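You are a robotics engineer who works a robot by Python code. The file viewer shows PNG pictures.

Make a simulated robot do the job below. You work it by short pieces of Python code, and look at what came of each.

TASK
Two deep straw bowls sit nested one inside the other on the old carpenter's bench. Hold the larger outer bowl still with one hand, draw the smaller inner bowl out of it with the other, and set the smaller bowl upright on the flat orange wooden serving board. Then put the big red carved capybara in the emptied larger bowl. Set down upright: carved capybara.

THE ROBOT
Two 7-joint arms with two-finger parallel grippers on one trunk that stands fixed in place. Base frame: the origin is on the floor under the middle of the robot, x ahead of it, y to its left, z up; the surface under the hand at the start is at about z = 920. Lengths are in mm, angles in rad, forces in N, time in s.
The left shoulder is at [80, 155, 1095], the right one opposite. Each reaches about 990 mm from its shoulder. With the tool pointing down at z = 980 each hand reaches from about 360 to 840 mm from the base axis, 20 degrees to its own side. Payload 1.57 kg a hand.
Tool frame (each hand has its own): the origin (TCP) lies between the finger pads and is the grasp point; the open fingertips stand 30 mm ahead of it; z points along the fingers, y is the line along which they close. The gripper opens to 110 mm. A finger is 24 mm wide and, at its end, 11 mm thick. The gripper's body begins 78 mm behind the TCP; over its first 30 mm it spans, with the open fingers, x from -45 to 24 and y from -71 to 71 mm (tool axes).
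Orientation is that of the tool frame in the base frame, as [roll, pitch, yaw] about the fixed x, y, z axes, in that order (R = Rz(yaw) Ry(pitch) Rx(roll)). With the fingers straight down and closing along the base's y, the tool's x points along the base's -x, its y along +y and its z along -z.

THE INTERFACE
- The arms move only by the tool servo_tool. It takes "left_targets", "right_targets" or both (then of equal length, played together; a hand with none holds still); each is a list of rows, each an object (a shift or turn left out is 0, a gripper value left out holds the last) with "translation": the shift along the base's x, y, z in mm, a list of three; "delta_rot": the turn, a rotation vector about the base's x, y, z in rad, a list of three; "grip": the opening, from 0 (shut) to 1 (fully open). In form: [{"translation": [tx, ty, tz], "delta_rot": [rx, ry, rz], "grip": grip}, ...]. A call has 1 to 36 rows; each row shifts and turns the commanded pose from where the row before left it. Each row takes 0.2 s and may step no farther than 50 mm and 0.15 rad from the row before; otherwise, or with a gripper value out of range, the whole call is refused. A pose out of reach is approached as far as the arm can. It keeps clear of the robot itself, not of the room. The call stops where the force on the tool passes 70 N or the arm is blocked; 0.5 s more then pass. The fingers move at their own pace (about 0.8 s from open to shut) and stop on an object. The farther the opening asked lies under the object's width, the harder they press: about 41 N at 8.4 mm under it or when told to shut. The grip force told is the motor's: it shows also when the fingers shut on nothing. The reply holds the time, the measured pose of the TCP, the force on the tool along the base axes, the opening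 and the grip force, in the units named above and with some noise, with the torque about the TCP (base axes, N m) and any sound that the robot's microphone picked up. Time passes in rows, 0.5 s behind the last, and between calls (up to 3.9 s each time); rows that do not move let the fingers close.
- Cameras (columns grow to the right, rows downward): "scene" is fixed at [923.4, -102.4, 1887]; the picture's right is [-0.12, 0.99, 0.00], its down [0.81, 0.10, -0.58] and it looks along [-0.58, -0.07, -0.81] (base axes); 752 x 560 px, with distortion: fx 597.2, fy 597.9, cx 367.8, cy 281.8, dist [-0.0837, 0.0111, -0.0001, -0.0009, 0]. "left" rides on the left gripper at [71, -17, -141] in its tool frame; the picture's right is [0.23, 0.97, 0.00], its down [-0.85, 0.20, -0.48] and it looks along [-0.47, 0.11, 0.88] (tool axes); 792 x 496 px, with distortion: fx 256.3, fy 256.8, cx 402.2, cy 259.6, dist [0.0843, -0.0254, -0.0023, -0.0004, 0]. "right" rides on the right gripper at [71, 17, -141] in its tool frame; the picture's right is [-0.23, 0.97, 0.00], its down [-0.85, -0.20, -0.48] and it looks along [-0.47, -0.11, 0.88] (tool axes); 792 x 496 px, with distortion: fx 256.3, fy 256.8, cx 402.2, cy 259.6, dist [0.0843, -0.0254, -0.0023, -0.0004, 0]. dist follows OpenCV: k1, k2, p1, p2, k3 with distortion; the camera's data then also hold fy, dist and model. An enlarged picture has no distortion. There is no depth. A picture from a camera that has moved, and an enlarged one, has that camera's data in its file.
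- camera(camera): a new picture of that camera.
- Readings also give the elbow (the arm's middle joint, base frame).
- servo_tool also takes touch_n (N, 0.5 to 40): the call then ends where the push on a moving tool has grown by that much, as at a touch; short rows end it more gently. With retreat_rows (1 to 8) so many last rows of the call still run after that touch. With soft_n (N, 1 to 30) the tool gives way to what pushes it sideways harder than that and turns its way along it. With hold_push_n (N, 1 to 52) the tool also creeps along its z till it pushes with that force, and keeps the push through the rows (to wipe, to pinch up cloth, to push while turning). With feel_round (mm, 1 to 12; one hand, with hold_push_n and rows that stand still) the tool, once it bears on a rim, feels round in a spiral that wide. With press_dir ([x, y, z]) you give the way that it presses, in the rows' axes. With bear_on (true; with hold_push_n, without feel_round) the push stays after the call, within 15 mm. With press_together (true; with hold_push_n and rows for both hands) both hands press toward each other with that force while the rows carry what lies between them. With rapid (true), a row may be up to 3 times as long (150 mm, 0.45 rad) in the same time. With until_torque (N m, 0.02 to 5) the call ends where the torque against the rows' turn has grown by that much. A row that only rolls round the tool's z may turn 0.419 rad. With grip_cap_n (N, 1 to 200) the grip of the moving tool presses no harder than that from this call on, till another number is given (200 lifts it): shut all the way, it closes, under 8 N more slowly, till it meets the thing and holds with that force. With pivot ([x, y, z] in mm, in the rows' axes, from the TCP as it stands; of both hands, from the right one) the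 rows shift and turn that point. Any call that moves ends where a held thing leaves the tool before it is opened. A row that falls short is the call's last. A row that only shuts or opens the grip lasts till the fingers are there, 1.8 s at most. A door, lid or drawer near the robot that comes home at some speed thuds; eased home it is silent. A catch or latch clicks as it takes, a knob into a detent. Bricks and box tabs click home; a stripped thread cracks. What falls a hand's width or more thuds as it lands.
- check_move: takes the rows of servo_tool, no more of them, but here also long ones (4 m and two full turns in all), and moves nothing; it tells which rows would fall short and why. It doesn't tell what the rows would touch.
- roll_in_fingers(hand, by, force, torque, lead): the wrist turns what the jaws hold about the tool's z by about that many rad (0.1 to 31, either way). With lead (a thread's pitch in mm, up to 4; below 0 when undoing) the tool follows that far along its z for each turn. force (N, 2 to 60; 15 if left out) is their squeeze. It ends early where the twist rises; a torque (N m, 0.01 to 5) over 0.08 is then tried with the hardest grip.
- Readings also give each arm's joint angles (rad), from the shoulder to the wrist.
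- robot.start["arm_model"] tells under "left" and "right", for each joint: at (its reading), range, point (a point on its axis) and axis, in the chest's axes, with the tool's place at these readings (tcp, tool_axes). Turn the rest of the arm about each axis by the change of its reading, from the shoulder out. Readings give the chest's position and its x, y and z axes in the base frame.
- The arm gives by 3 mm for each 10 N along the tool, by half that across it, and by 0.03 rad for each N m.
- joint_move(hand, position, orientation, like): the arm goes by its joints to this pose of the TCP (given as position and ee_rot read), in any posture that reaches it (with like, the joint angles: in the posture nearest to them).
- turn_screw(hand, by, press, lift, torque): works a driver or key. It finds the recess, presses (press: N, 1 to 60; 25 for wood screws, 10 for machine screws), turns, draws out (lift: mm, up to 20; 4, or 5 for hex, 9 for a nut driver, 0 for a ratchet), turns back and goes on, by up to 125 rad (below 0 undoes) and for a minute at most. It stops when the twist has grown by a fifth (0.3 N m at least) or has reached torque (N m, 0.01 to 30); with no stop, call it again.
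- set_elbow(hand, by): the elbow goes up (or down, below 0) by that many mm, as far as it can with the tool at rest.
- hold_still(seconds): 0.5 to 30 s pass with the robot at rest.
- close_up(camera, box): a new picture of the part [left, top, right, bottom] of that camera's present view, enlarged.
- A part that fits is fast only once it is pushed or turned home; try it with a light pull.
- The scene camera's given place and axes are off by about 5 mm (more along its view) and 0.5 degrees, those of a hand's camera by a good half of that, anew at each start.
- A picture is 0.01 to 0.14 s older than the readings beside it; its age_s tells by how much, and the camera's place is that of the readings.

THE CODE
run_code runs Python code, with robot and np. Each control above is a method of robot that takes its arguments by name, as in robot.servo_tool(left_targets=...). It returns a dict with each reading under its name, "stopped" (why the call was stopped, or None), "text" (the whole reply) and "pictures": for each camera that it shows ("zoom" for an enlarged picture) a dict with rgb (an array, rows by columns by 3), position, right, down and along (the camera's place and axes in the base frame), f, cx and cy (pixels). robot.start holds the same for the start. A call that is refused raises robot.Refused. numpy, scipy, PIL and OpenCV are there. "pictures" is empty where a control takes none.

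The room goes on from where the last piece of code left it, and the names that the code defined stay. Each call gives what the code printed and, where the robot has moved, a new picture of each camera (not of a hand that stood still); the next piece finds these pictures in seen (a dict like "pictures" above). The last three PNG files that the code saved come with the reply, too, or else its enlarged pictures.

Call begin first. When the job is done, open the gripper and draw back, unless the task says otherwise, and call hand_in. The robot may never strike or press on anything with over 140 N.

Request:
begin()

```text
The code runs in /workdir/runs/start0.
time_s: 0.0
left_position: [511.2, -50.7, 1283.6]
left_ee_rot: [-3.141, -0.001, -3.141]
left_force: [0.3, -0.5, 0.6]
left_ft_torque: [0.01, 0.05, 0.01]
left_gripper_width: 109.8
left_gripper_force: 0.1
left_joint angles: [-0.569, 0.314, -0.005, 1.272, -0.134, 1.639, 0.559]
left_elbow: [213.7, 128.2, 1465.6]
right_position: [89.5, -598.4, 1216.7]
right_ee_rot: [3.141, -0.001, -3.141]
right_force: [0.3, 0.5, -0.3]
right_ft_torque: [-0.05, 0.05, 0.0]
right_gripper_width: 110.0
right_gripper_force: 0.1
right_joint angles: [1.426, -0.019, -0.12, 1.59, -0.005, 1.412, -1.548]
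right_elbow: [79.6, -245.4, 1479.2]
chest position: [82.5, -1.4, 1095.6]
chest axes: [[1.0, 0.0, -0.002], [0.0, 1.0, 0.0012], [0.002, -0.0012, 1.0]]
at 0 s; pictures: scene, right, left
```

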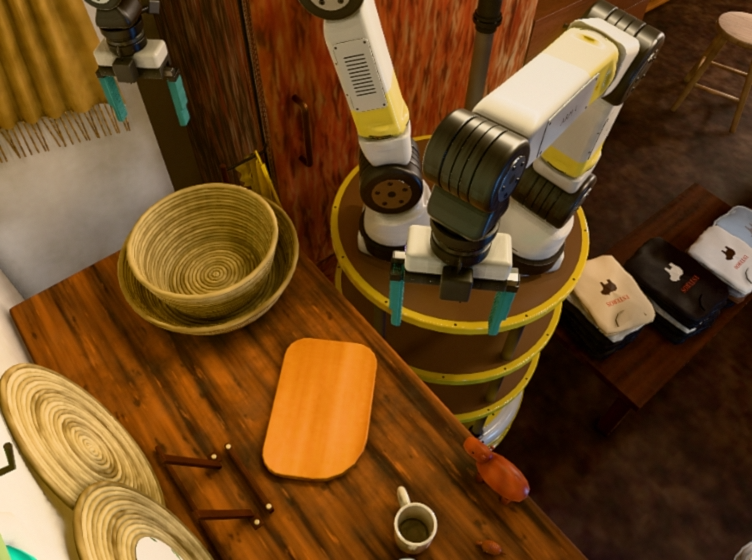

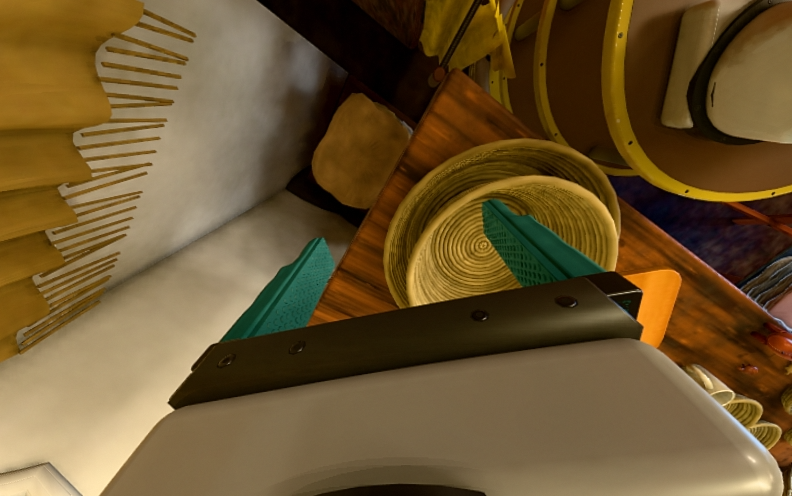

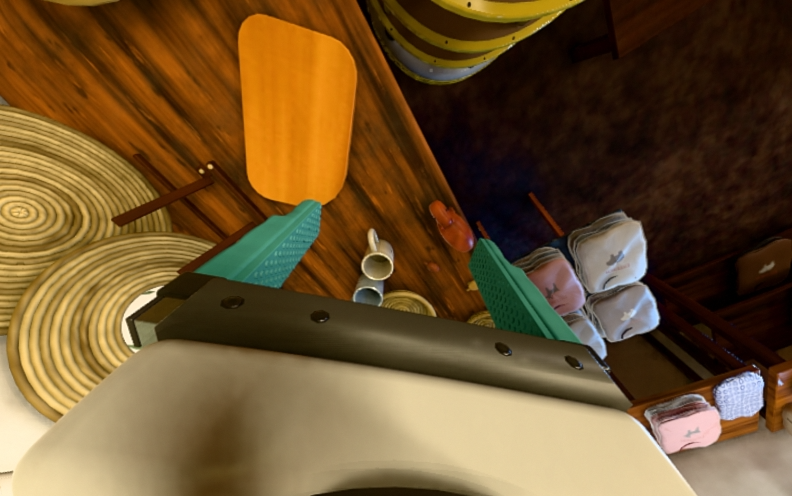

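```python
import numpy as np, cv2, json
from PIL import Image
print(robot.start.keys())
print(robot.start['arm_model'])
for k,v in robot.start['pictures'].items():
    print(k,{a:b for a,b in v.items() if a!='rgb'})
r=robot.close_up(camera='scene',box=[100,160,320,350])
Image.fromarray(r['pictures']['zoom']['rgb']).save('a.png')
print({a:b for a,b in r['pictures']['zoom'].items() if a!='rgb'}, r['pictures']['zoom']['rgb'].shape)
r=robot.close_up(camera='scene',box=[380,410,580,560])
Image.fromarray(r['pictures']['zoom']['rgb']).save('b.png')
r=robot.close_up(camera='left',box=[340,180,520,330])
Image.fromarray(r['pictures']['zoom']['rgb']).save('c.png')
```

```text
dict_keys(['stopped', 'text', 'time_s', 'left_position', 'left_ee_rot', 'left_force', 'left_ft_torque', 'left_gripper_width', 'left_gripper_force', 'left_joint angles', 'left_elbow', 'right_position', 'right_ee_rot', 'right_force', 'right_ft_torque', 'right_gripper_width', 'right_gripper_force', 'right_joint angles', 'right_elbow', 'chest position', 'chest axes', 'pictures', 'arm_model'])
{'left': {'at': [-0.5681, 0.31416, -0.00559, 1.27182, -0.13404, 1.63956, 0.55885], 'range': [[-2.25147, 2.25147], [-1.46608, 2.05949], [-2.56563, 2.56563], [0.03491, 2.56563], [-2.86234, 2.86234], [-2.00713, 2.00713], [-3.00197, 3.00197]], 'point': [[-1.9, 132.2, -148.0], [-2.2, 156.3, 0.1], [28.2, 154.9, 113.7], [130.3, 130.6, 370.4], [224.8, 77.5, 416.5], [424.7, -47.6, 433.6], [424.9, -47.7, 363.6]], 'axis': [[-0.002, 0.1605, 0.987], [0.5383, 0.832, -0.1342], [-0.2586, 0.0115, -0.9659], [0.5338, 0.8351, -0.133], [-0.8456, 0.529, -0.0722], [0.5303, 0.8478, 0.0003], [-0.0031, 0.0015, 1.0]], 'slides': [False, False, False, False, False, False, False], 'tcp': [425.5, -47.9, 190.6], 'tool_axes': [[-1.0, 0.0001, -0.0031], [0.0001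, 1.0, -0.0015], [0.0031, -0.0015, -1.0]]}, 'right': {'at': [1.42646, -0.0199, -0.12113, 1.58947, -0.00524, 1.4118, -1.54741], 'range': [[-2.25147, 2.25147], [-1.46608, 2.05949], [-2.56563, 2.56563], [0.03491, 2.56563], [-2.86234, 2.86234], [-2.00713, 2.00713], [-3.00197, 3.00197]], 'point': [[-1.9, -130.0, -147.6], [-2.2, -153.7, 0.5], [-2.7, -170.0, 117.0], [-3.2, -246.2, 383.5], [-0.7, -362.2, 404.1], [4.9, -595.7, 367.0], [5.1, -595.8, 297.0]], 'axis': [[0.002, 0.1581, -0.9874], [0.9895, 0.1421, 0.0247], [-0.0048, -0.1387, 0.9903], [0.9997, 0.0227, 0.008], [0.0236, -0.9873, -0.157], [0.9997, 0.0235, 0.0029], [0.0029, -0.0014, -1.0]], 'slides': [False, False, False, False, False, False, False], 'tcp': [5.6, -596.0, 124.0], 'tool_axes': [[-1.0, 0.0, -0.0029], [0.0, 1.0, -0.0014], [0.0029, -0.0014, -1.0]]}}
scene {'position': array([ 923.4, -102.4, 1887. ]), 'right': array([-0.1208,  0.9927,  0.    ]), 'down': array([ 0.8051,  0.098 , -0.585 ]), 'along': array([-0.5807, -0.0707, -0.8111]), 'f': 597.2, 'cx': 367.8, 'cy': 281.8, 'fy': 597.9, 'dist': array([-0.0837,  0.0111, -0.0001, -0.0009,  0.    ]), 'model': 'radial', 'age_s': 0.097}
right {'position': array([  19.7, -583.3, 1357.8]), 'right': array([ 0.2279,  0.9737, -0.    ]), 'down': array([ 0.8555, -0.2002,  0.4774]), 'along': array([ 0.4649, -0.1088, -0.8787]), 'f': 256.3, 'cx': 402.2, 'cy': 259.6, 'fy': 256.8, 'dist': array([ 0.0843, -0.0254, -0.0023, -0.0004,  0.    ]), 'model': 'radial', 'age_s': 0.02}
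left {'position': array([ 440.7,  -68.9, 1424.3]), 'right': array([-2.250e-01,  9.744e-01,  5.000e-04]), 'down': array([0.8564, 0.1975, 0.4771]), 'along': array([ 0.4648,  0.1078, -0.8788]), 'f': 256.3, 'cx': 402.2, 'cy': 259.6, 'fy': 256.8, 'dist': array([ 0.0843, -0.0254, -0.0023, -0.0004,  0.    ]), 'model': 'radial', 'age_s': 0.037}
{'position': array([ 923.4, -102.4, 1887. ]), 'right': array([-0.1208,  0.9927,  0.    ]), 'down': array([ 0.8051,  0.098 , -0.585 ]), 'along': array([-0.5807, -0.0707, -0.8111]), 'f': 1731.9, 'cx': 841.1, 'cy': 359.7, 'age_s': 0.097} (561, 752, 3)
at 0 s; pictures: a.png, b.png, c.png
```

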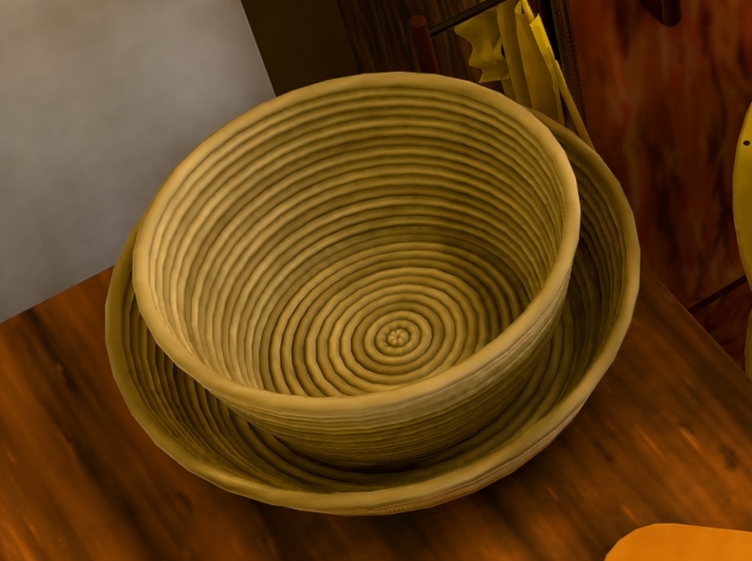

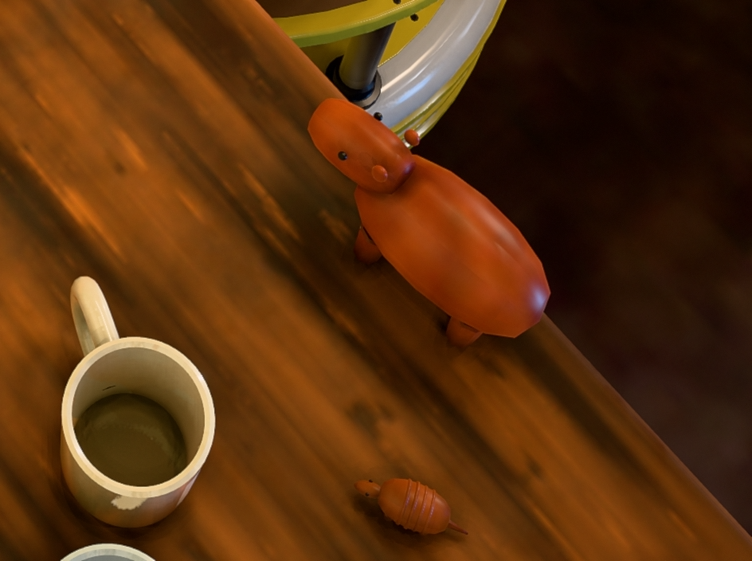

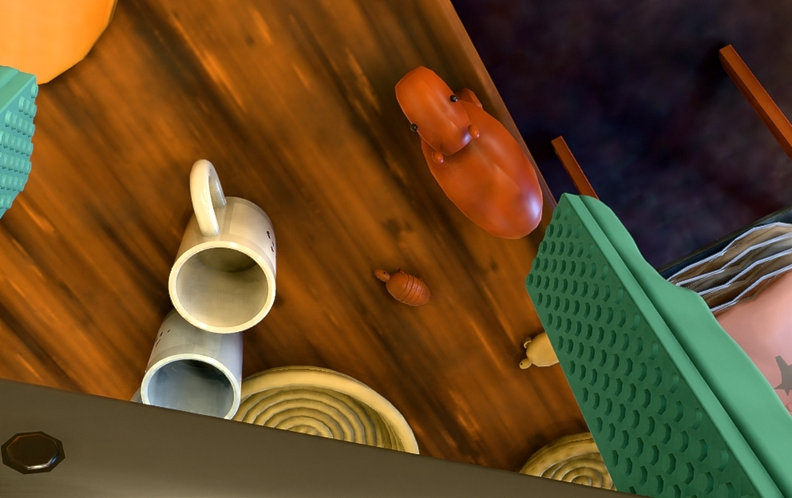

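```python
from scipy.spatial.transform import Rotation as Rot
from scipy.optimize import least_squares
np.set_printoptions(precision=1,suppress=True)
def K_of(c): return np.array([[c['f'],0,c['cx']],[0,c.get('fy',c['f']),c['cy']],[0,0,1]],float)
def D_of(c): return np.array(c.get('dist',np.zeros(5)),float) if c.get('dist') is not None else np.zeros(5)
def Rc(c): return np.array([c['right'],c['down'],c['along']],float)
def ray(c,uv):
    p=cv2.undistortPointsIter(np.array([[uv]],float),K_of(c),D_of(c),None,None,(3,100,1e-9))[0,0]
    d=Rc(c).T@np.array([p[0],p[1],1]); return np.array(c['position'],float),d/np.linalg.norm(d)
def onz(c,uv,z):
    o,d=ray(c,uv); return o+d*(z-o[2])/d[2]
def proj(c,P):
    P=np.atleast_2d(np.array(P,float)); q=(P-np.array(c['position']))@Rc(c).T
    return cv2.projectPoints(q,np.zeros(3),np.zeros(3),K_of(c),D_of(c))[0][:,0]
def tri(*obs):
    A=np.zeros((3,3));b=np.zeros(3);rs=[ray(c,uv) for c,uv in obs]
    for o,d in rs:
        M=np.eye(3)-np.outer(d,d);A+=M;b+=M@o
    P=np.linalg.solve(A,b)
    return P,[round(float(np.linalg.norm(np.cross(P-o,d))),1) for o,d in rs]
S0=robot.start['pictures']
sc,rc,lc=S0['scene'],S0['right'],S0['left']
print('inner bottom',tri((sc,(216,273)),(rc,(484,245))))
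print('corner',tri((sc,(238,193)),(rc,(456,68))))
print('armadillo',tri((sc,(491,547)),(lc,(434,268))))
for uv in [(302,338),(365,344),(377,360),(367,440),(352,468),(325,480),(275,476),(263,455),(287,350)]:
    print(uv,onz(sc,uv,930))
for uv in [(250,15),(340,40),(355,70),(345,175),(330,203),(270,199),(248,180),(239,35)]:
    print(uv,onz(lc,uv,930))
print('edge',[onz(sc,uv,920) for uv in [(300,256),(400,360),(580,555),(10,310),(118,254)]])
print('capy',tri((sc,(470,442)),(lc,(437,203))),tri((sc,(526,490)),(lc,(468,247))))
r=robot.close_up(camera='right',box=[360,110,650,330])
zr=r['pictures']['zoom']
Image.fromarray(zr['rgb']).save('b.png')
r=robot.close_up(camera='scene',box=[100,160,320,350])
zs=r['pictures']['zoom']
Image.fromarray(zs['rgb']).save('a.png')
```

```text
inner bottom (array([ 252.2, -487.2,  930.5]), [3.7, 3.7])
corner (array([ -10.7, -506.9,  895.5]), [13.3, 13.3])
armadillo (array([707.8,  63.3, 928.5]), [2.7, 2.7])
(302, 338) [ 380.3 -291.3  930. ]
(365, 344) [ 378.7 -173.9  930. ]
(377, 360) [ 409.1 -148.3  930. ]
(367, 440) [ 560.9 -147.8  930. ]
(352, 468) [ 611.1 -166.2  930. ]
(325, 480) [ 635.9 -206.6  930. ]
(275, 476) [ 639.7 -287.8  930. ]
(263, 455) [ 607.8 -314.6  930. ]
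(287, 350) [ 408.6 -314.   930. ]
(250, 15) [ 375.2 -300.2  930. ]
(340, 40) [ 370.9 -177.1  930. ]
(355, 70) [ 399.3 -151.9  930. ]
(345, 175) [ 553.7 -150.5  930. ]
(330, 203) [ 612.2 -172.8  930. ]
(270, 199) [ 631.4 -282.8  930. ]
(248, 180) [ 605.  -319.7  930. ]
(239, 35) [ 400.8 -316.7  930. ]
edge [array([ 182.9, -333.4,  920. ]), array([ 398.7, -107. ,  920. ]), array([704.4, 199.4, 920. ]), array([ 385.5, -883.7,  920. ]), array([ 223.1, -715. ,  920. ])]
capy (array([556.9,  21.1, 962.5]), [2.1, 2.1]) (array([626.6, 107.3, 966. ]), [0.2, 0.2])
at 0 s; pictures: b.png, a.png
```

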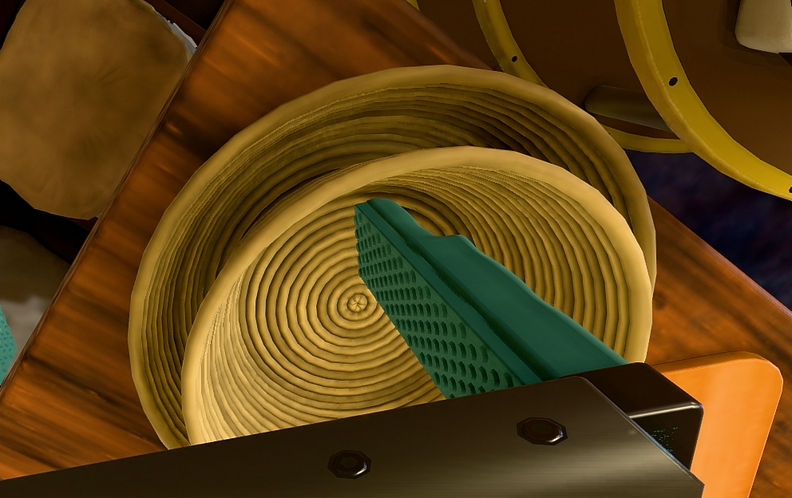

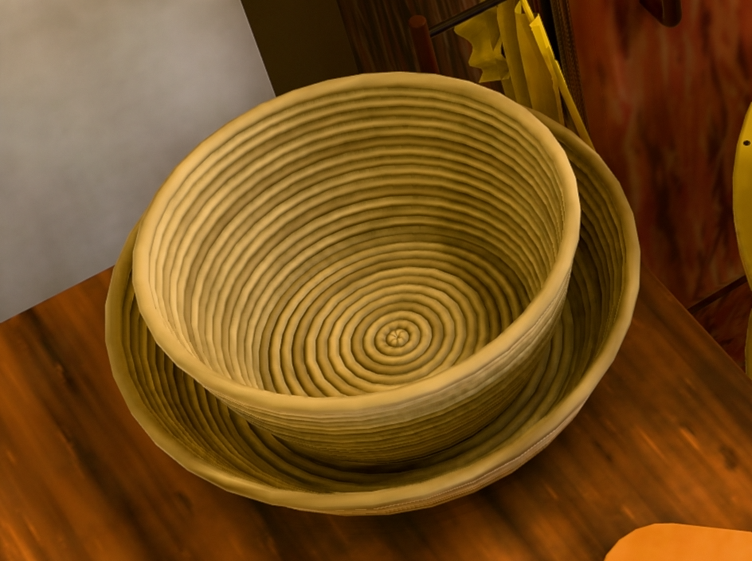

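```python
def fitcirc(obs,x0,tilt=False):
    def res(x):
        out=[]
        for c,pts in obs:
            for uv in pts:
                P=onz(c,uv,x[2]); out.append(np.hypot(P[0]-x[0],P[1]-x[1])-x[3])
        return out
    s=least_squares(res,x0); return s.x,np.array(s.fun)
in_s=[(133,260),(150,205),(200,145),(275,97),(340,77),(400,72),(470,83),(530,112),(566,155),(580,210),(570,270),(535,325),(480,375),(420,402),(350,415),(290,414),(220,393),(165,350),(140,305)]
in_r=[(185,370),(200,305),(240,247),(300,198),(380,161),(470,146),(540,157),(600,192),(635,240),(652,300),(648,350),(188,430)]
out_s=[(106,310),(115,255),(113,370),(140,425),(190,470),(260,500),(330,508),(400,503),(480,472),(550,425),(600,370),(632,310),(640,255),(625,195),(590,145),(545,115)]
out_r=[(129,330),(135,280),(160,215),(205,162),(265,115),(330,84),(410,66),(490,69),(560,96),(615,142),(648,200),(656,260),(140,400),(160,440)]
print(fitcirc([(zs,in_s),(zr,in_r)],[250,-487,1050,120]))
print(fitcirc([(zs,out_s),(zr,out_r)],[250,-487,1020,150]))
print(tri((zs,(396,337)),(zr,(357,302))))
```

```text
(array([ 254.4, -487.7, 1043.2,  142.1]), array([ 2.2,  1.4, -0.8, -0.8, -1.3, -2.2, -3.4, -3.6, -5.4, -6.8, -5.6,
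       -4.2,  0.3,  1. ,  0.7,  1.1,  0.7,  0.3,  0.7, -3.4, -0.5,  0.2,
        0.7,  2.2,  4.7,  5.8,  5.3,  4. ,  4.1,  4.2, -2. ]))
(array([ 251.9, -490.2,  995.6,  176.4]), array([-1. ,  2.3, -1.4,  0.3,  1.8,  3.5,  3.5,  4.4, -0.1, -3.6, -5.8,
       -5.3, -5.3, -5.8, -4.4, -5.2, -2.9, -1.3,  1.3,  0.5,  1.1,  1.7,
        2.9,  4.2,  4.3,  4.9,  6. ,  5.7, -3.4, -2.9]))
(array([ 252.8, -489.1,  927.9]), [4.2, 4.2])
at 0 s; pictures: none, as the robot has not moved
```

```python
print('floor line',[onz(rc,uv,0) for uv in [(290,187),(200,238),(100,295),(0,360)]])
print('curtain',tri((sc,(128,128)),(rc,(195,38))), tri((sc,(107,100)),(rc,(143,8))))
last=dict(robot.start)
def upd(r):
    global last
    for k,v in r.items():
        if k.startswith('left_') or k.startswith('right_') or k=='time_s': last[k]=v
    return r
def pos(h): return np.array(last[h+'_position'],float)
def rot(h): return Rot.from_euler('xyz',last[h+'_ee_rot'])
RD=Rot.from_matrix(np.diag([-1.,1,-1]))
def down(yaw_deg): return Rot.from_euler('z',yaw_deg,degrees=True)*RD
def rows_to(p0,R0,p1,R1,step=35,astep=0.11,grip=None,n=None):
    d=np.array(p1,float)-p0; rv=(R1*R0.inv()).as_rotvec()
    if n is None: n=max(1,int(np.ceil(np.linalg.norm(d)/step)),int(np.ceil(np.linalg.norm(rv)/astep)))
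    rows=[]
    for i in range(n):
        row={'translation':(d/n).tolist(),'delta_rot':(rv/n).tolist()}
        if grip is not None: row['grip']=grip
        rows.append(row)
    return rows
def show(r,h=None):
    for hh in ([h] if h else ['left','right']):
        print(hh,'p',np.array(r[hh+'_position']),'rpy',np.degrees(r[hh+'_ee_rot']),'F',np.array(r[hh+'_force']),'T',list(r[hh+'_ft_torque']),'w',r[hh+'_gripper_width'],'gf',r[hh+'_gripper_force'],'elb',np.array(r[hh+'_elbow']))
    if r.get('stopped'): print('STOPPED',r['stopped'])
    for l in r['text'].split('\n'):
        if any(w in l.lower() for w in ['sound','heard','short','thud','click']): print('  >>',l)
def go(h,p,R=None,step=35,astep=0.11,grip=None,quiet=False,**kw):
    R=rot(h) if R is None else R
    rows=rows_to(pos(h),rot(h),p,R,step,astep,grip)
    for i in range(0,len(rows),36):
        r=upd(robot.servo_tool(**{h+'_targets':rows[i:i+36]},**kw))
        if r['stopped']: break
    if not quiet: show(r,h)
    return r
def chk(h,way):
    p,R=pos(h),rot(h);rows=[]
    for p1,R1 in way:
        rows+=rows_to(p,R,p1,R1,n=1);p,R=np.array(p1,float),R1
    print(robot.check_move(**{h+'_targets':rows})['text'])
def cam(c,name=None):
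    r=robot.camera(camera=c);p=r['pictures'][c]
    if name: Image.fromarray(p['rgb']).save(name)
    return p
def zoom(c,box,name=None):
    p=robot.close_up(camera=c,box=[int(b) for b in box])['pictures']['zoom']
    if name: Image.fromarray(p['rgb']).save(name)
    return p
chk('right',[([340,-505,1230],down(0))])
```

```text
floor line [array([  195.8, -1215.6,     0. ]), array([  351.9, -1813.3,     0. ]), array([  562.1, -2600.9,     0. ]), array([  888.1, -3741.3,     0. ])]
curtain (array([ -97.9, -790.3,  981.4]), [2.9, 2.9]) (array([-102.1, -801.6, 1051.9]), [19.0, 19.0])
every row is in reach
at 0 s; pictures: scene
```

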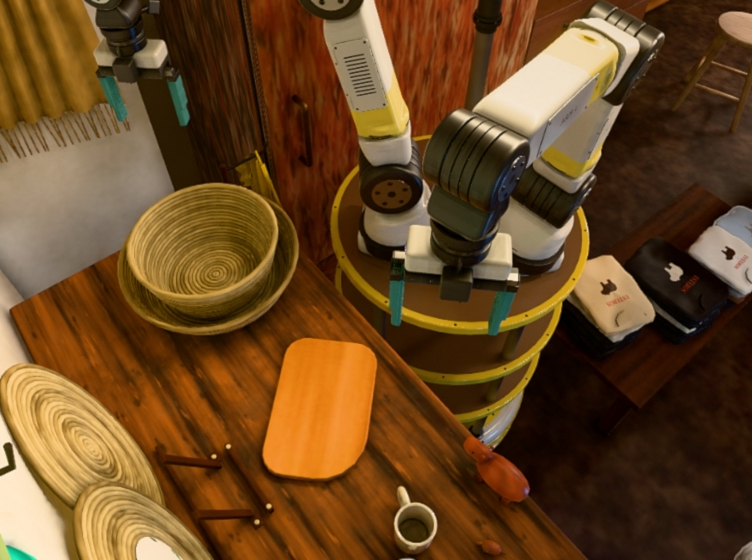

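```python
r=go('right',[290,-505,1230],down(0))
v1=cam('right')
z1=zoom('right',[230,0,600,280],'a.png')
```

```text
right p [ 287.7 -505.4 1231.5] rpy [ 180.    -0.1 -180. ] F [-0.1 -0.7 -0.1] T [-0.01, -0.01, 0.05] w 110.0 gf 0.1 elb [  87.3 -217.8 1482.3]
at 2 s; pictures: scene, right, a.png
```

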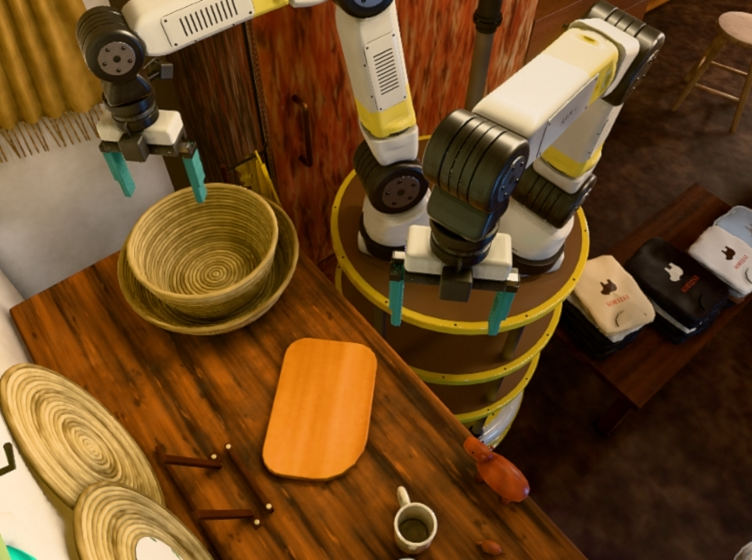

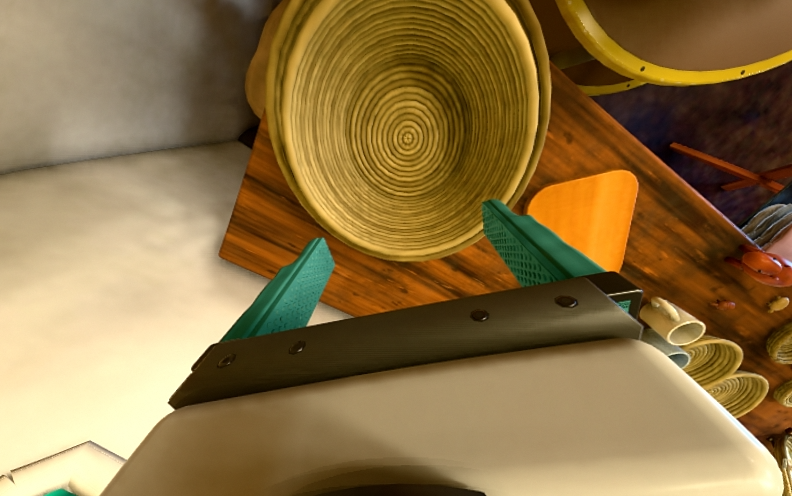

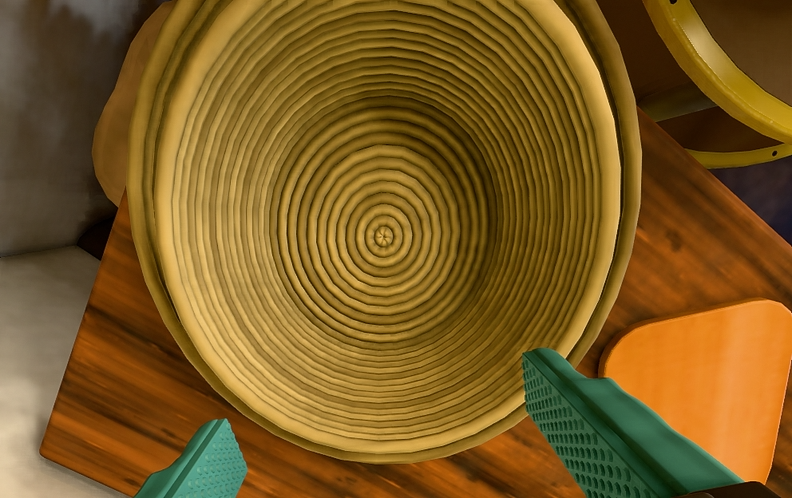

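```python
def frame(z,x):
    z=np.array(z,float);z/=np.linalg.norm(z);x=np.array(x,float);x-=z*(x@z);x/=np.linalg.norm(x)
    return Rot.from_matrix(np.c_[x,np.cross(z,x),z])
def leanR(az,lean):
    # tool z leans from straight down toward azimuth az; tool x toward az/up
    a=np.radians(az);l=np.radians(lean);u=np.array([np.cos(a),np.sin(a),0])
    return frame(u*np.sin(l)+np.array([0,0,-np.cos(l)]),u*np.cos(l)+np.array([0,0,np.sin(l)]))
for az,lean,p in [(-120,60,[420,-200,1040]),(-110,65,[390,-200,1020]),(-120,50,[420,-200,1020])]:
    chk('left',[([460,-120,1200],leanR(az,lean/2)),(p,leanR(az,lean))])
```

```text
every row is in reach
every row is in reach
every row is in reach
at 2 s; pictures: scene
```

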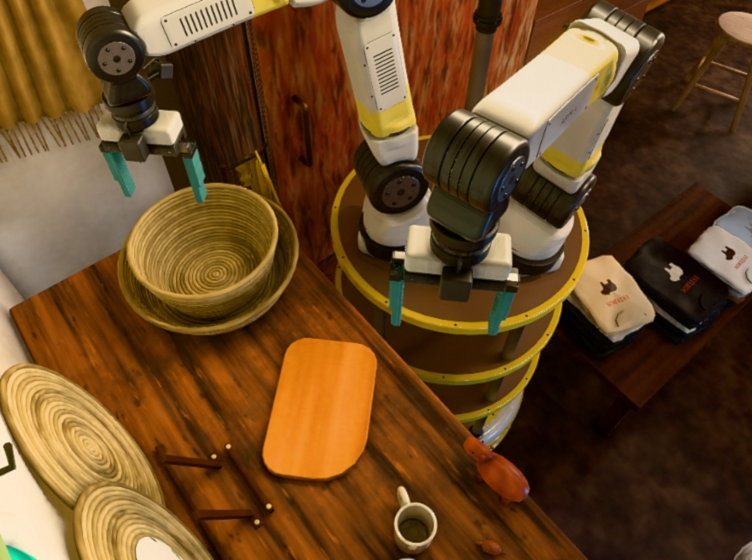

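```python
go('left',[460,-120,1200],leanR(-120,32))
go('left',[425,-215,1040],leanR(-120,68))
v2=cam('left')
c=proj(v2,[252,-488,980])[0];print(c)
z2=zoom('left',[c[0]-150,c[1]-95,c[0]+150,c[1]+95],'a.png')
```

```text
left p [ 457.3 -120.1 1201.8] rpy [-179.8  -32.  -119.7] F [-0.9 -0.3 -0.1] T [0.0, -0.01, 0.04] w 109.8 gf 0.1 elb [ 208.3  143.1 1468.5]
left p [ 426.  -213.4 1038.5] rpy [-179.7  -67.9 -120.3] F [-0.6  0.2 -0.7] T [-0.01, 0.01, 0.01] w 109.8 gf 0.0 elb [ 341.1  119.9 1391.1]
[419.4 122.9]
at 8 s; pictures: scene, left, a.png
```

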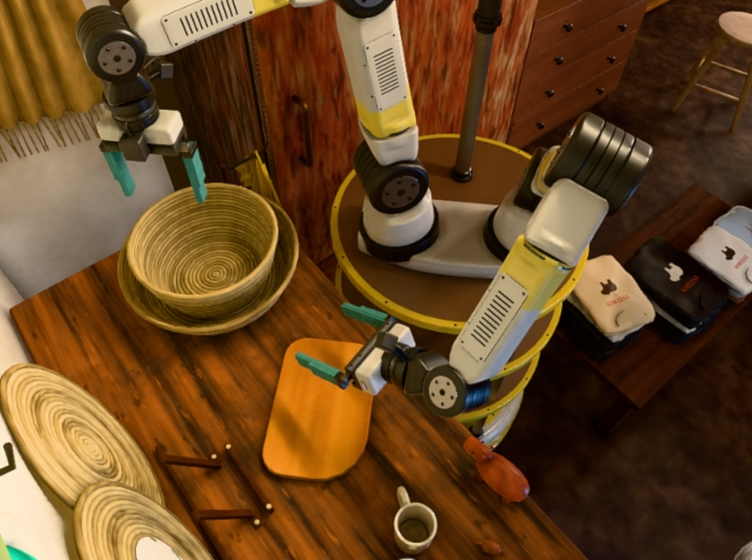

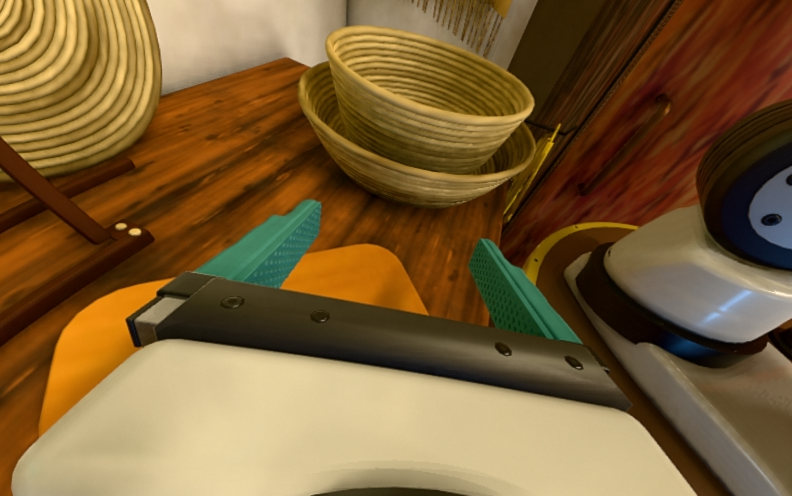

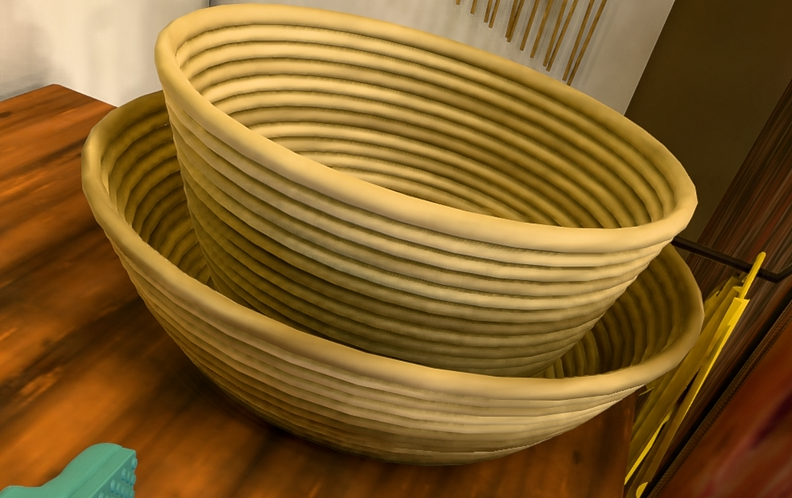

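```python
in2=[(166,55),(180,28),(240,14),(320,19),(420,39),(520,73),(600,112),(660,157),(686,200),(665,228),(600,240),(530,238),(440,218),(350,188),(270,153),(200,108)]
in1=[(166,190),(172,110),(195,30),(175,280),(215,365),(280,422),(350,444),(420,443),(490,420),(575,335),(602,260),(611,180),(600,90),(570,25)]
out2=[(92,170),(105,128),(150,103),(100,205),(135,252),(200,298),(280,339),(370,367),(460,385),(540,388),(620,380),(675,352),(694,310),(682,270)]
out1=[(136,200),(140,110),(160,35),(148,285),(185,360),(634,180),(626,90),(600,20),(622,270),(590,335)]
print(fitcirc([(z2,in2),(z1,in1)],[250,-487,1050,120]))
print(fitcirc([(z2,out2),(z1,out1)],[250,-487,1020,150]))
print(tri((z1,(383,236)),(zr,(357,302))),tri((z1,(383,236)),(zs,(396,337))))
print('corner',tri((z1,(39,454)),(z2,(54,84))), tri((v1,(219,256)),(sc,(10,310))))
def profile(c,pts,C,zs_):
    return [(z,round(min(np.hypot(*(onz(c,uv,z)[:2]-C)) for uv in pts),1)) for z in zs_]
C=np.array([253,-489.])
print('outer L',profile(z2,[(82,180),(92,212),(110,243),(135,287),(165,330),(195,363),(230,395),(280,428),(340,452),(400,463),(450,465)],C,range(910,1000,10)))
print('outer R',profile(z2,[(450,465),(500,458),(550,438),(600,414),(640,391),(680,364),(700,335)],C,range(910,1000,10)))
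print('inner L',profile(z2,[(155,55),(163,95),(171,130),(180,175),(192,222),(209,265)],C,range(940,1050,10)))
print('inner R',profile(z2,[(697,200),(688,228),(660,253),(630,287),(595,325),(560,360),(538,377)],C,range(940,1050,10)))
```

```text
(array([ 247.9, -488.8, 1047.5,  136.8]), array([-0. ,  1.9,  1.7, -0.9, -1.1, -2.3, -2.6, -3.1, -1.1, -1.4, -2. ,
        0. , -2. , -3. , -1.9, -0.6, -3.6,  0.9,  7.7, -2.1,  1. ,  1.9,
       -0.3, -0.4,  2.1,  2. , -0.6,  0.1,  3.9,  5.8]))
(array([ 249., -490.,  999.,  173.]), array([-1.5, -1. , -3.5,  0.3,  2.1,  1.3,  1.9, -0.3, -1.2, -3.4, -2.6,
       -2.6, -1.8, -0.7, -2.7, -0.4,  3.2,  1. ,  3. ,  0.4,  2.4,  3.6,
        2.2,  0.2]))
(array([ 247. , -487.4,  935.2]), [0.3, 0.3]) (array([ 249.8, -491.1,  923.6]), [4.0, 4.0])
corner (array([ 373.2, -893.9,  914.9]), [1.7, 1.7]) (array([ 375.2, -899.8,  902.9]), [1.8, 1.8])
outer L [(910, np.float64(114.9)), (920, np.float64(125.1)), (930, np.float64(133.8)), (940, np.float64(142.4)), (950, np.float64(149.3)), (960, np.float64(155.0)), (970, np.float64(161.0)), (980, np.float64(165.0)), (990, np.float64(170.6))]
outer R [(910, np.float64(118.2)), (920, np.float64(128.6)), (930, np.float64(138.5)), (940, np.float64(144.3)), (950, np.float64(151.2)), (960, np.float64(157.7)), (970, np.float64(163.0)), (980, np.float64(168.7)), (990, np.float64(173.6))]
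inner L [(940, np.float64(108.6)), (950, np.float64(107.3)), (960, np.float64(109.7)), (970, np.float64(115.5)), (980, np.float64(118.8)), (990, np.float64(123.9)), (1000, np.float64(124.9)), (1010, np.float64(129.2)), (1020, np.float64(129.5)), (1030, np.float64(133.3)), (1040, np.float64(135.6))]
inner R [(940, np.float64(109.5)), (950, np.float64(112.1)), (960, np.float64(117.7)), (970, np.float64(121.7)), (980, np.float64(126.0)), (990, np.float64(127.5)), (1000, np.float64(133.2)), (1010, np.float64(133.4)), (1020, np.float64(137.4)), (1030, np.float64(138.6)), (1040, np.float64(143.1))]
at 8 s; pictures: none, as the robot has not moved
```

```python
go('left',[480,-200,1130],leanR(-150,35))
go('left',[550,-215,1130],down(0))
v3=cam('left')
z3=zoom('left',[150,0,620,294],'a.png')
zb=zoom('scene',[140,320,440,545],'b.png')
```

```text
left p [ 479.1 -199.4 1128.3] rpy [ 179.3  -35.1 -149.9] F [-0.7 -0.1 -0.9] T [0.0, 0.01, 0.01] w 109.8 gf 0.0 elb [ 310.7   61.2 1400.2]
left p [ 550.7 -214.7 1131.2] rpy [-179.6   -0.2  179.9] F [-0.7  0.1 -0.4] T [0.01, 0.0, 0.02] w 109.8 gf 0.1 elb [ 279.8   15.8 1403.6]
at 12 s; pictures: scene, left, a.png, b.png
```

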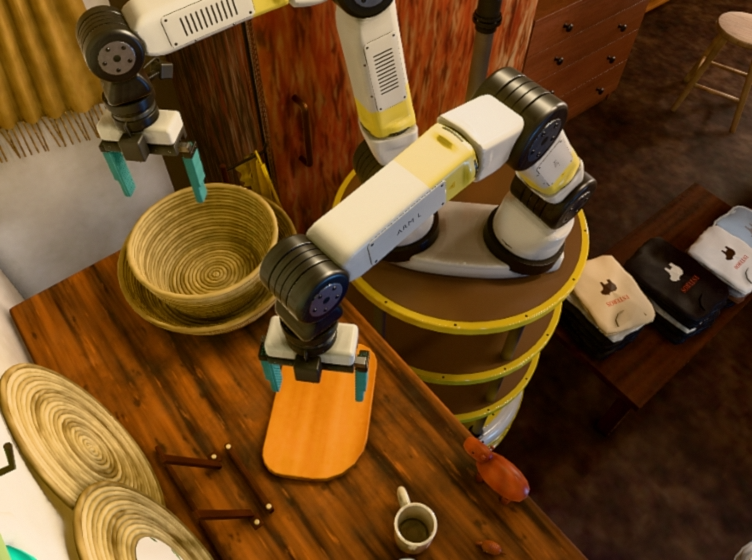

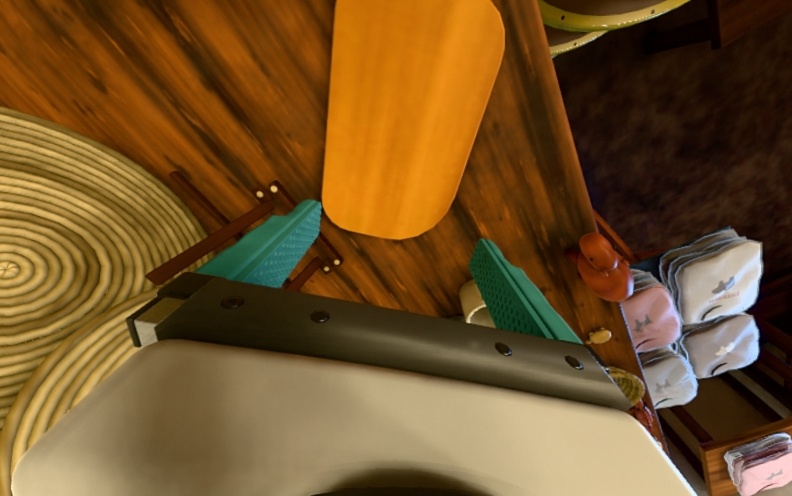

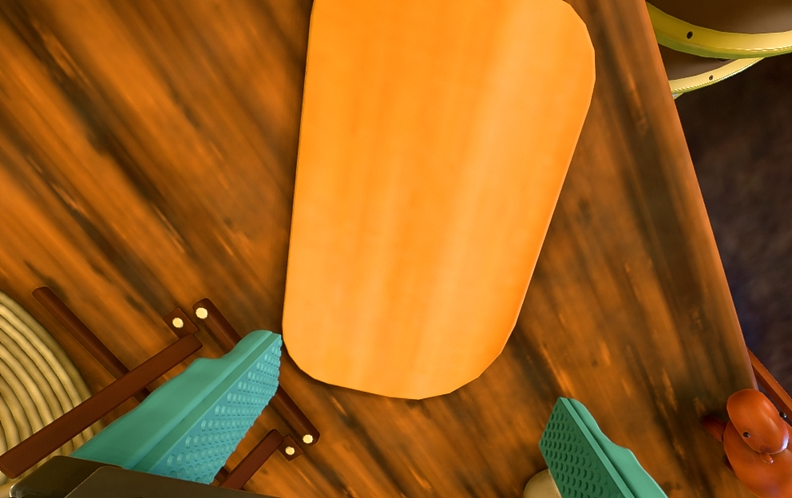

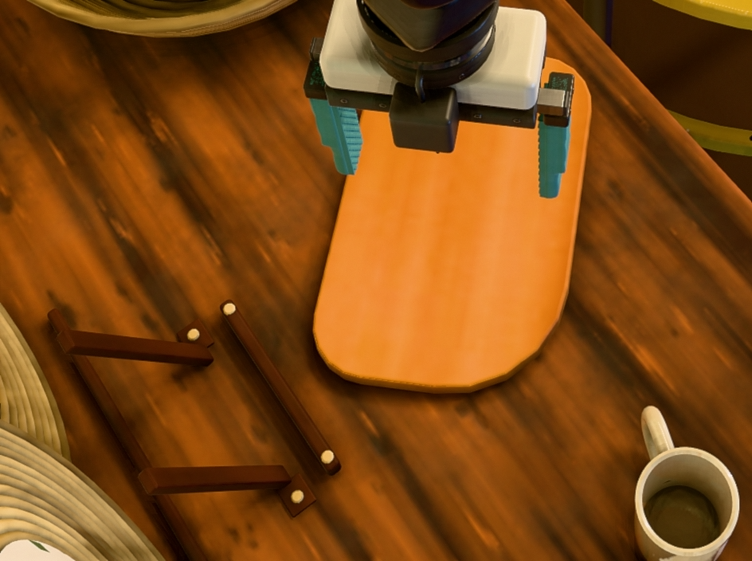

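```python
print('peg',tri((z3,(202,313)),(zb,(229,308))),tri((z3,(202,313)),(v2,(136,232))),tri((z3,(309,439)),(zb,(327,457))), tri((v3,(274,189)),(lc,(210,166))))
print('rack top',tri((z3,(5,468)),(zb,(63,342))), tri((v3,(149,278)),(lc,(114,221))))
print('board corner',tri((z3,(420,399)),(zb,(472,389))), tri((z3,(501,353)),(zb,(560,320))))
for z in (928,):
    print([onz(z3,uv,z)[:2] for uv in [(314,5),(283,335),(300,368),(330,385),(420,399),(480,378),(514,327),(594,80),(594,48),(570,5)]])
    print([onz(lc,uv,z)[:2] for uv in [(250,15),(262,14),(328,33),(345,44),(355,62),(346,175),(330,203),(270,199),(248,180),(239,35)]])
print('mug',tri((zb,(688,497)),(lc,(378,265))))
```

```text
peg (array([ 600. , -376.3,  928.9]), [0.3, 0.3]) (array([ 598.6, -375. ,  932.8]), [0.0, 0.0]) (array([ 689. , -286.6,  931.3]), [1.0, 1.0]) (array([ 589.4, -365.1,  955.7]), [1.3, 1.3])
rack top (array([ 673.3, -432.7, 1054. ]), [1.2, 1.2]) (array([ 658.4, -422.4, 1071. ]), [0.6, 0.6])
board corner (array([ 633. , -201.6,  925.7]), [1.3, 1.3]) (array([ 579.5, -149. ,  927.1]), [1.9, 1.9])
[array([ 406.1, -314.4]), array([ 603.3, -315.8]), array([ 627.3, -300.3]), array([ 636.4, -274.9]), array([ 631.6, -200.5]), array([ 602.4, -157.5]), array([ 556.6, -144.1]), array([ 402.1, -145.3]), array([ 388. , -151.3]), array([ 373.3, -172.3])]
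[array([ 374.9, -301.1]), array([ 369.8, -285.1]), array([ 367.3, -195. ]), array([ 373.3, -170.1]), array([ 389.9, -153.4]), array([ 553.8, -149.1]), array([ 612.9, -173.2]), array([ 632.2, -283.7]), array([ 605.7, -320.7]), array([ 400.6, -317.7])]
mug (array([697.8, -58.6, 981.1]), [0.1, 0.1])
at 12 s; pictures: none, as the robot has not moved
```

```python
C=np.array([248.,-489.]);B=np.array([502.,-231.])
def rimpose(C,phi,Rr,z,lean,sign):
    a=np.radians(phi);l=np.radians(lean);u=np.array([np.cos(a),np.sin(a),0])
    zt=-u*np.sin(l)-np.array([0,0,np.cos(l)]); xt=sign*np.array([np.sin(a),-np.cos(a),0])
    return np.array([C[0],C[1],z])+u*Rr, frame(zt,xt), zt
pR,RR,zR=rimpose(C,-110,172,999,32,1)
pL,RL,zL=rimpose(C,60,136,1047,16,-1)
print(pR,pL)
chk('right',[(pR-zR*140,RR),(pR,RR)])
pLb=pL+np.r_[B-C,0]
chk('left',[(pL-zL*100,RL),(pL+zL*10,RL),(pL+[0,0,130],RL),(pLb+[0,0,130],RL),(pLb,RL)])
go('right',pR-zR*170+[0,0,40],RR,grip=0.32)
go('right',pR-zR*85,RR)
v4=cam('right')
z4=zoom('right',[250,120,570,320],'a.png')
```

```text
[ 189.2 -650.6  999. ] [ 316.  -371.2 1047. ]
every row is in reach
every row is in reach
right p [ 185.  -689.8 1192.3] rpy [154.3   0.7 163.8] F [ 0.   0.8 -0.4] T [-0.02, 0.0, 0.0] w 34.7 gf 0.0 elb [ 101.6 -445.3 1359.8]
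  >> right hand out of reach, approached as far as the arm can: row 7 (row 7: joint 6 at its end (1 is at the shoulder); short by 20.0 mm and 0.052 rad)
right p [ 173.6 -693.1 1071. ] rpy [148.   -0.1 160.3] F [0.2 0.  0.1] T [-0.04, -0.01, 0.01] w 34.7 gf 0.1 elb [  90.5 -468.1 1330.9]
at 15 s; pictures: scene, right, a.png
```

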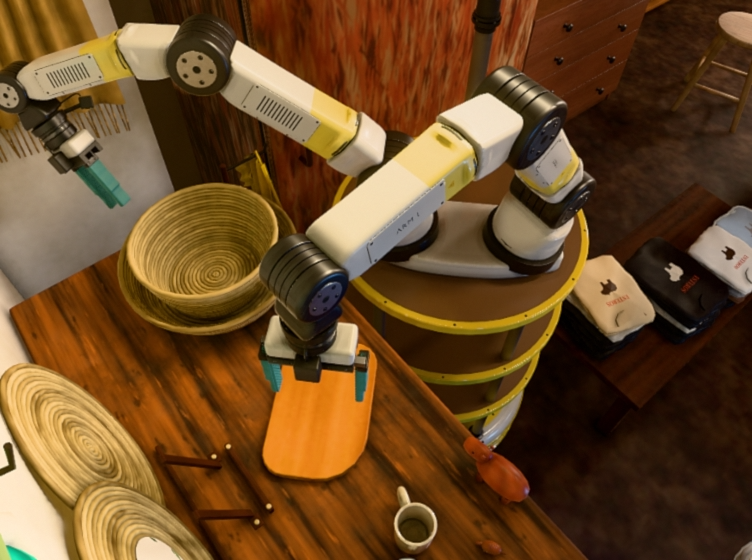

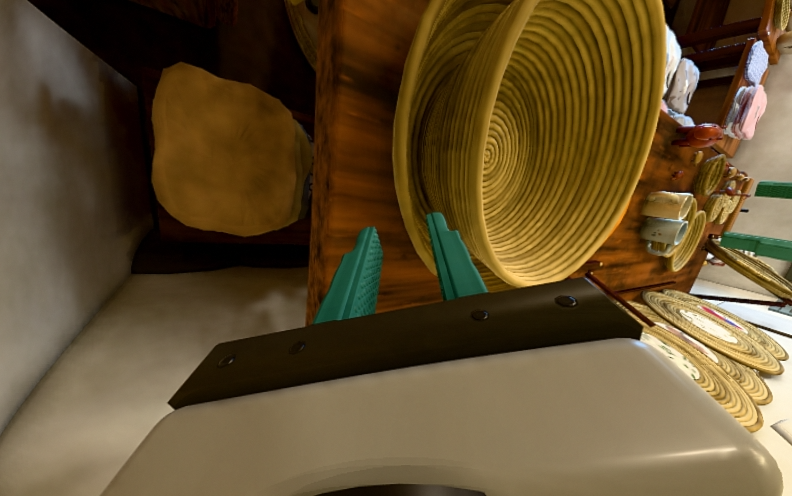

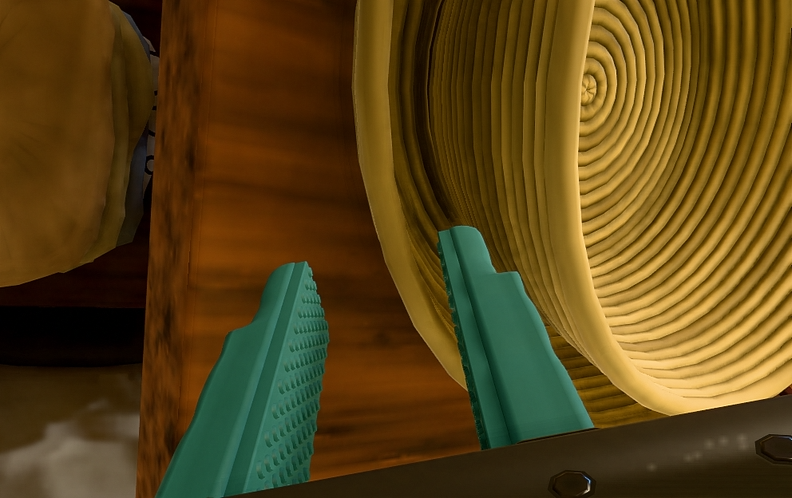

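```python
def circ(C,R,z,n=120):
    a=np.linspace(0,2*np.pi,n);return np.c_[C[0]+R*np.cos(a),C[1]+R*np.sin(a),np.full(n,z)]
def overlay(c,sets,name):
    im=np.ascontiguousarray(c['rgb']).copy()
    for P,col in sets:
        P=np.atleast_2d(P);ok=(P-c['position'])@np.array(c['along'])>20
        if ok.any():
            for u in proj(c,P[ok]):
                if abs(u).max()<3000: cv2.circle(im,(int(round(u[0])),int(round(u[1]))),2,col,-1)
    Image.fromarray(im).save(name)
overlay(z4,[(circ(C,172,999),(255,0,0)),(circ(C,136,1047),(0,0,255)),(pR,(255,255,255))],'a.png')
for uv in [(372,20),(372,100),(380,180),(402,258),(440,338)]:
    P=onz(z4,uv,999);print(P,np.hypot(*(P[:2]-C)),np.degrees(np.arctan2(*(P[:2]-C)[::-1])))
out4=[(372,20),(372,100),(380,180),(402,258),(440,338)]
print(fitcirc([(z2,out2),(z1,out1),(z4,out4)],[250,-487,1020,150]))
print(last['right_joint angles'])
```

```text
[ 135.9 -615.   999. ] 168.60209365186452 -131.66573332349822
[ 155.5 -628.9  999. ] 167.72914361915014 -123.45890548553113
[ 178.8 -641.5  999. ] 167.48228199283324 -114.40898805941141
[ 208.  -650.3  999. ] 166.22462305461542 -103.93005697832626
[ 247.7 -655.2  999. ] 166.20020968989766 -90.09740432721183
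(array([ 250.2, -488.2, 1000.2,  171.9]), array([-1.3, -1.2, -3.9,  0.7,  2.7,  2. ,  2.7,  0.5, -0.3, -2.6, -2. ,
       -2.3, -1.8, -1. ,  0. ,  2.4,  5.9,  3.4,  4.9, -0.9,  1.6,  3.3,
        0.6, -1.5, -0.5, -1.5, -2. , -3.7, -4.4]))
[1.559, 0.661, 0.127, 1.025, 0.152, 1.801, -1.105]
at 15 s; pictures: a.png
```

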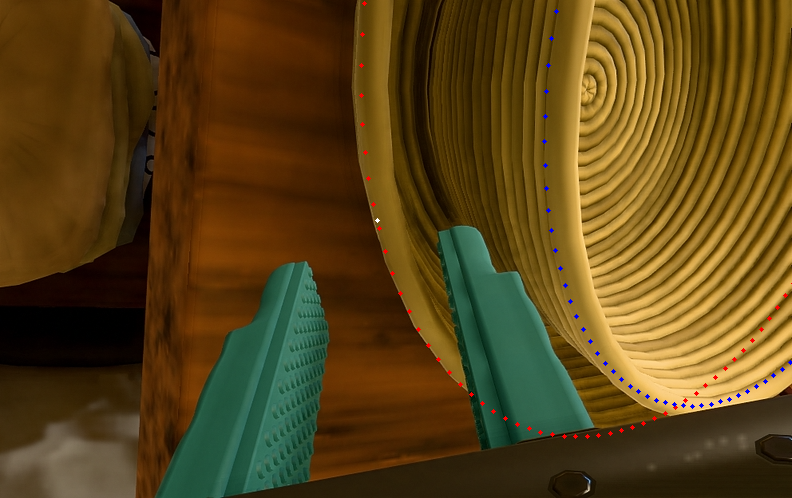

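```python
def toolpts(h,pts): return pos(h)+rot(h).apply(np.array(pts,float))
w=last['right_gripper_width']/2
tips=toolpts('right',[(x,y,30) for x in (-8,8) for y in (-w,w,-w-11,w+11)])
print(proj(z4,tips))
out_rc=[(140,330),(146,280),(170,218),(213,168),(270,124),(333,94),(410,76),(490,78),(556,104),(608,148),(641,203),(150,400)]
in_rc=[(196,370),(210,308),(249,253),(306,207),(384,171),(470,157),(537,168),(593,200),(626,245),(641,302)]
in4=[(570,10),(563,100),(563,190),(573,270),(598,340),(640,392)]
o=fitcirc([(zr,out_rc),(z1,out1),(z4,out4)],[250,-487,1020,150]);print(o)
i=fitcirc([(zr,in_rc),(z1,in1),(z4,in4)],[250,-487,1020,150]);print(i)
print(tri((z1,(383,236)),(zr,(357,302)),(z4,(589,90))))
overlay(z4,[(circ(o[0][:2],o[0][3],o[0][2]),(255,0,0)),(circ(i[0][:2],i[0][3],i[0][2]),(0,0,255)),(tips,(255,255,255))],'a.png')
overlay(z2,[(circ(o[0][:2],o[0][3],o[0][2]),(255,0,0)),(circ(i[0][:2],i[0][3],i[0][2]),(0,0,255))],'b.png')
```

```text
[[324.  316. ]
 [441.2 290.9]
 [287.7 323.8]
 [479.4 282.8]
 [308.7 266. ]
 [430.6 238.8]
 [271.1 274.3]
 [470.2 229.9]]
(array([ 246.8, -488.4, 1005.7,  170. ]), array([-4.2, -2.1,  0.7, -0.4, -0.6, -0.7, -0.1,  0.8, -0.2, -0.9, -0.2,
       -4.4, -1.9, -0.3,  2.7,  2.3,  4.8, -1.4,  0.2,  1.2,  1. , -0.4,
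        2.1,  1.6,  1.4, -0. , -0.7]))
(array([ 247.2, -487.7, 1052.6,  135.5]), array([-4.9, -1.9, -1.9, -2.1, -1.1,  0.7,  1.2,  0.6, -1.1, -2.3, -3.7,
        0.6,  7. , -1.9,  1.2,  2. , -0.5, -1. ,  1.1,  0.3, -2.5, -1.9,
        1.8,  3.7,  1. , -0.4, -0.1,  1.2,  2. ,  2.7]))
(array([ 246.9, -487.8,  939.1]), [0.1, 1.8, 1.8])
at 15 s; pictures: a.png, b.png
```

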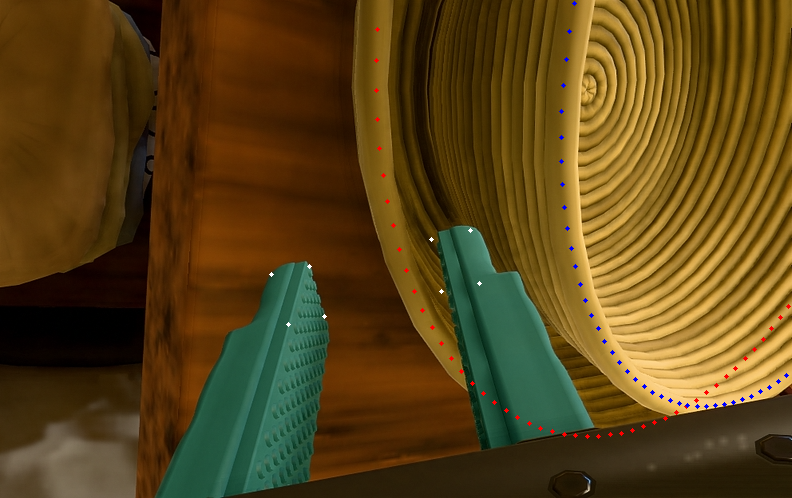

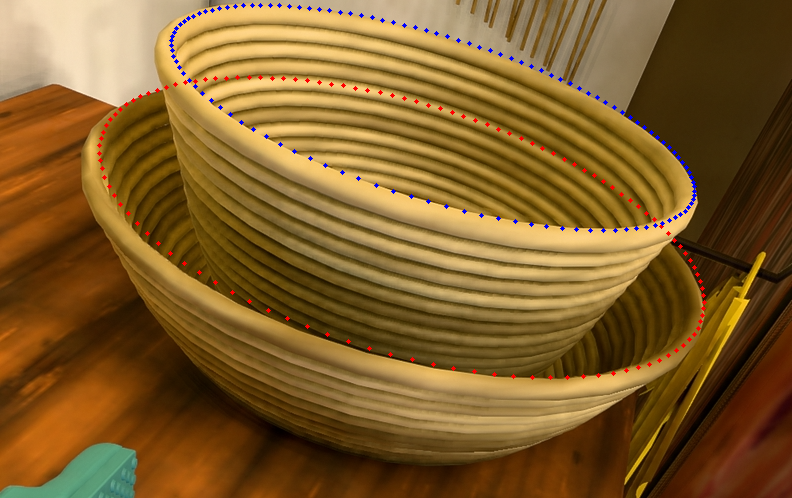

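```python
C=np.array([248.,-488.5])
pR,RR,zR=rimpose(C,-110,170,1002,32,1)
go('right',pR-zR*45,RR,grip=0.26,step=15)
go('right',pR-zR*18,RR,step=6,touch_n=3)
z5=zoom('right',[280,150,540,312],'a.png')
```

```text
right p [ 181.2 -672.7 1039.6] rpy [148.1   0.3 159.7] F [ 0.2  0.1 -0.5] T [0.03, 0.0, -0.01] w 28.9 gf 0.0 elb [  86.4 -458.4 1350.1]
right p [ 185.9 -656.5 1016.9] rpy [148.1  -0.1 160. ] F [0.3 0.4 0.1] T [-0.01, 0.0, -0.01] w 28.9 gf 0.1 elb [  89.8 -453.4 1352.5]
at 18 s; pictures: scene, right, a.png
```

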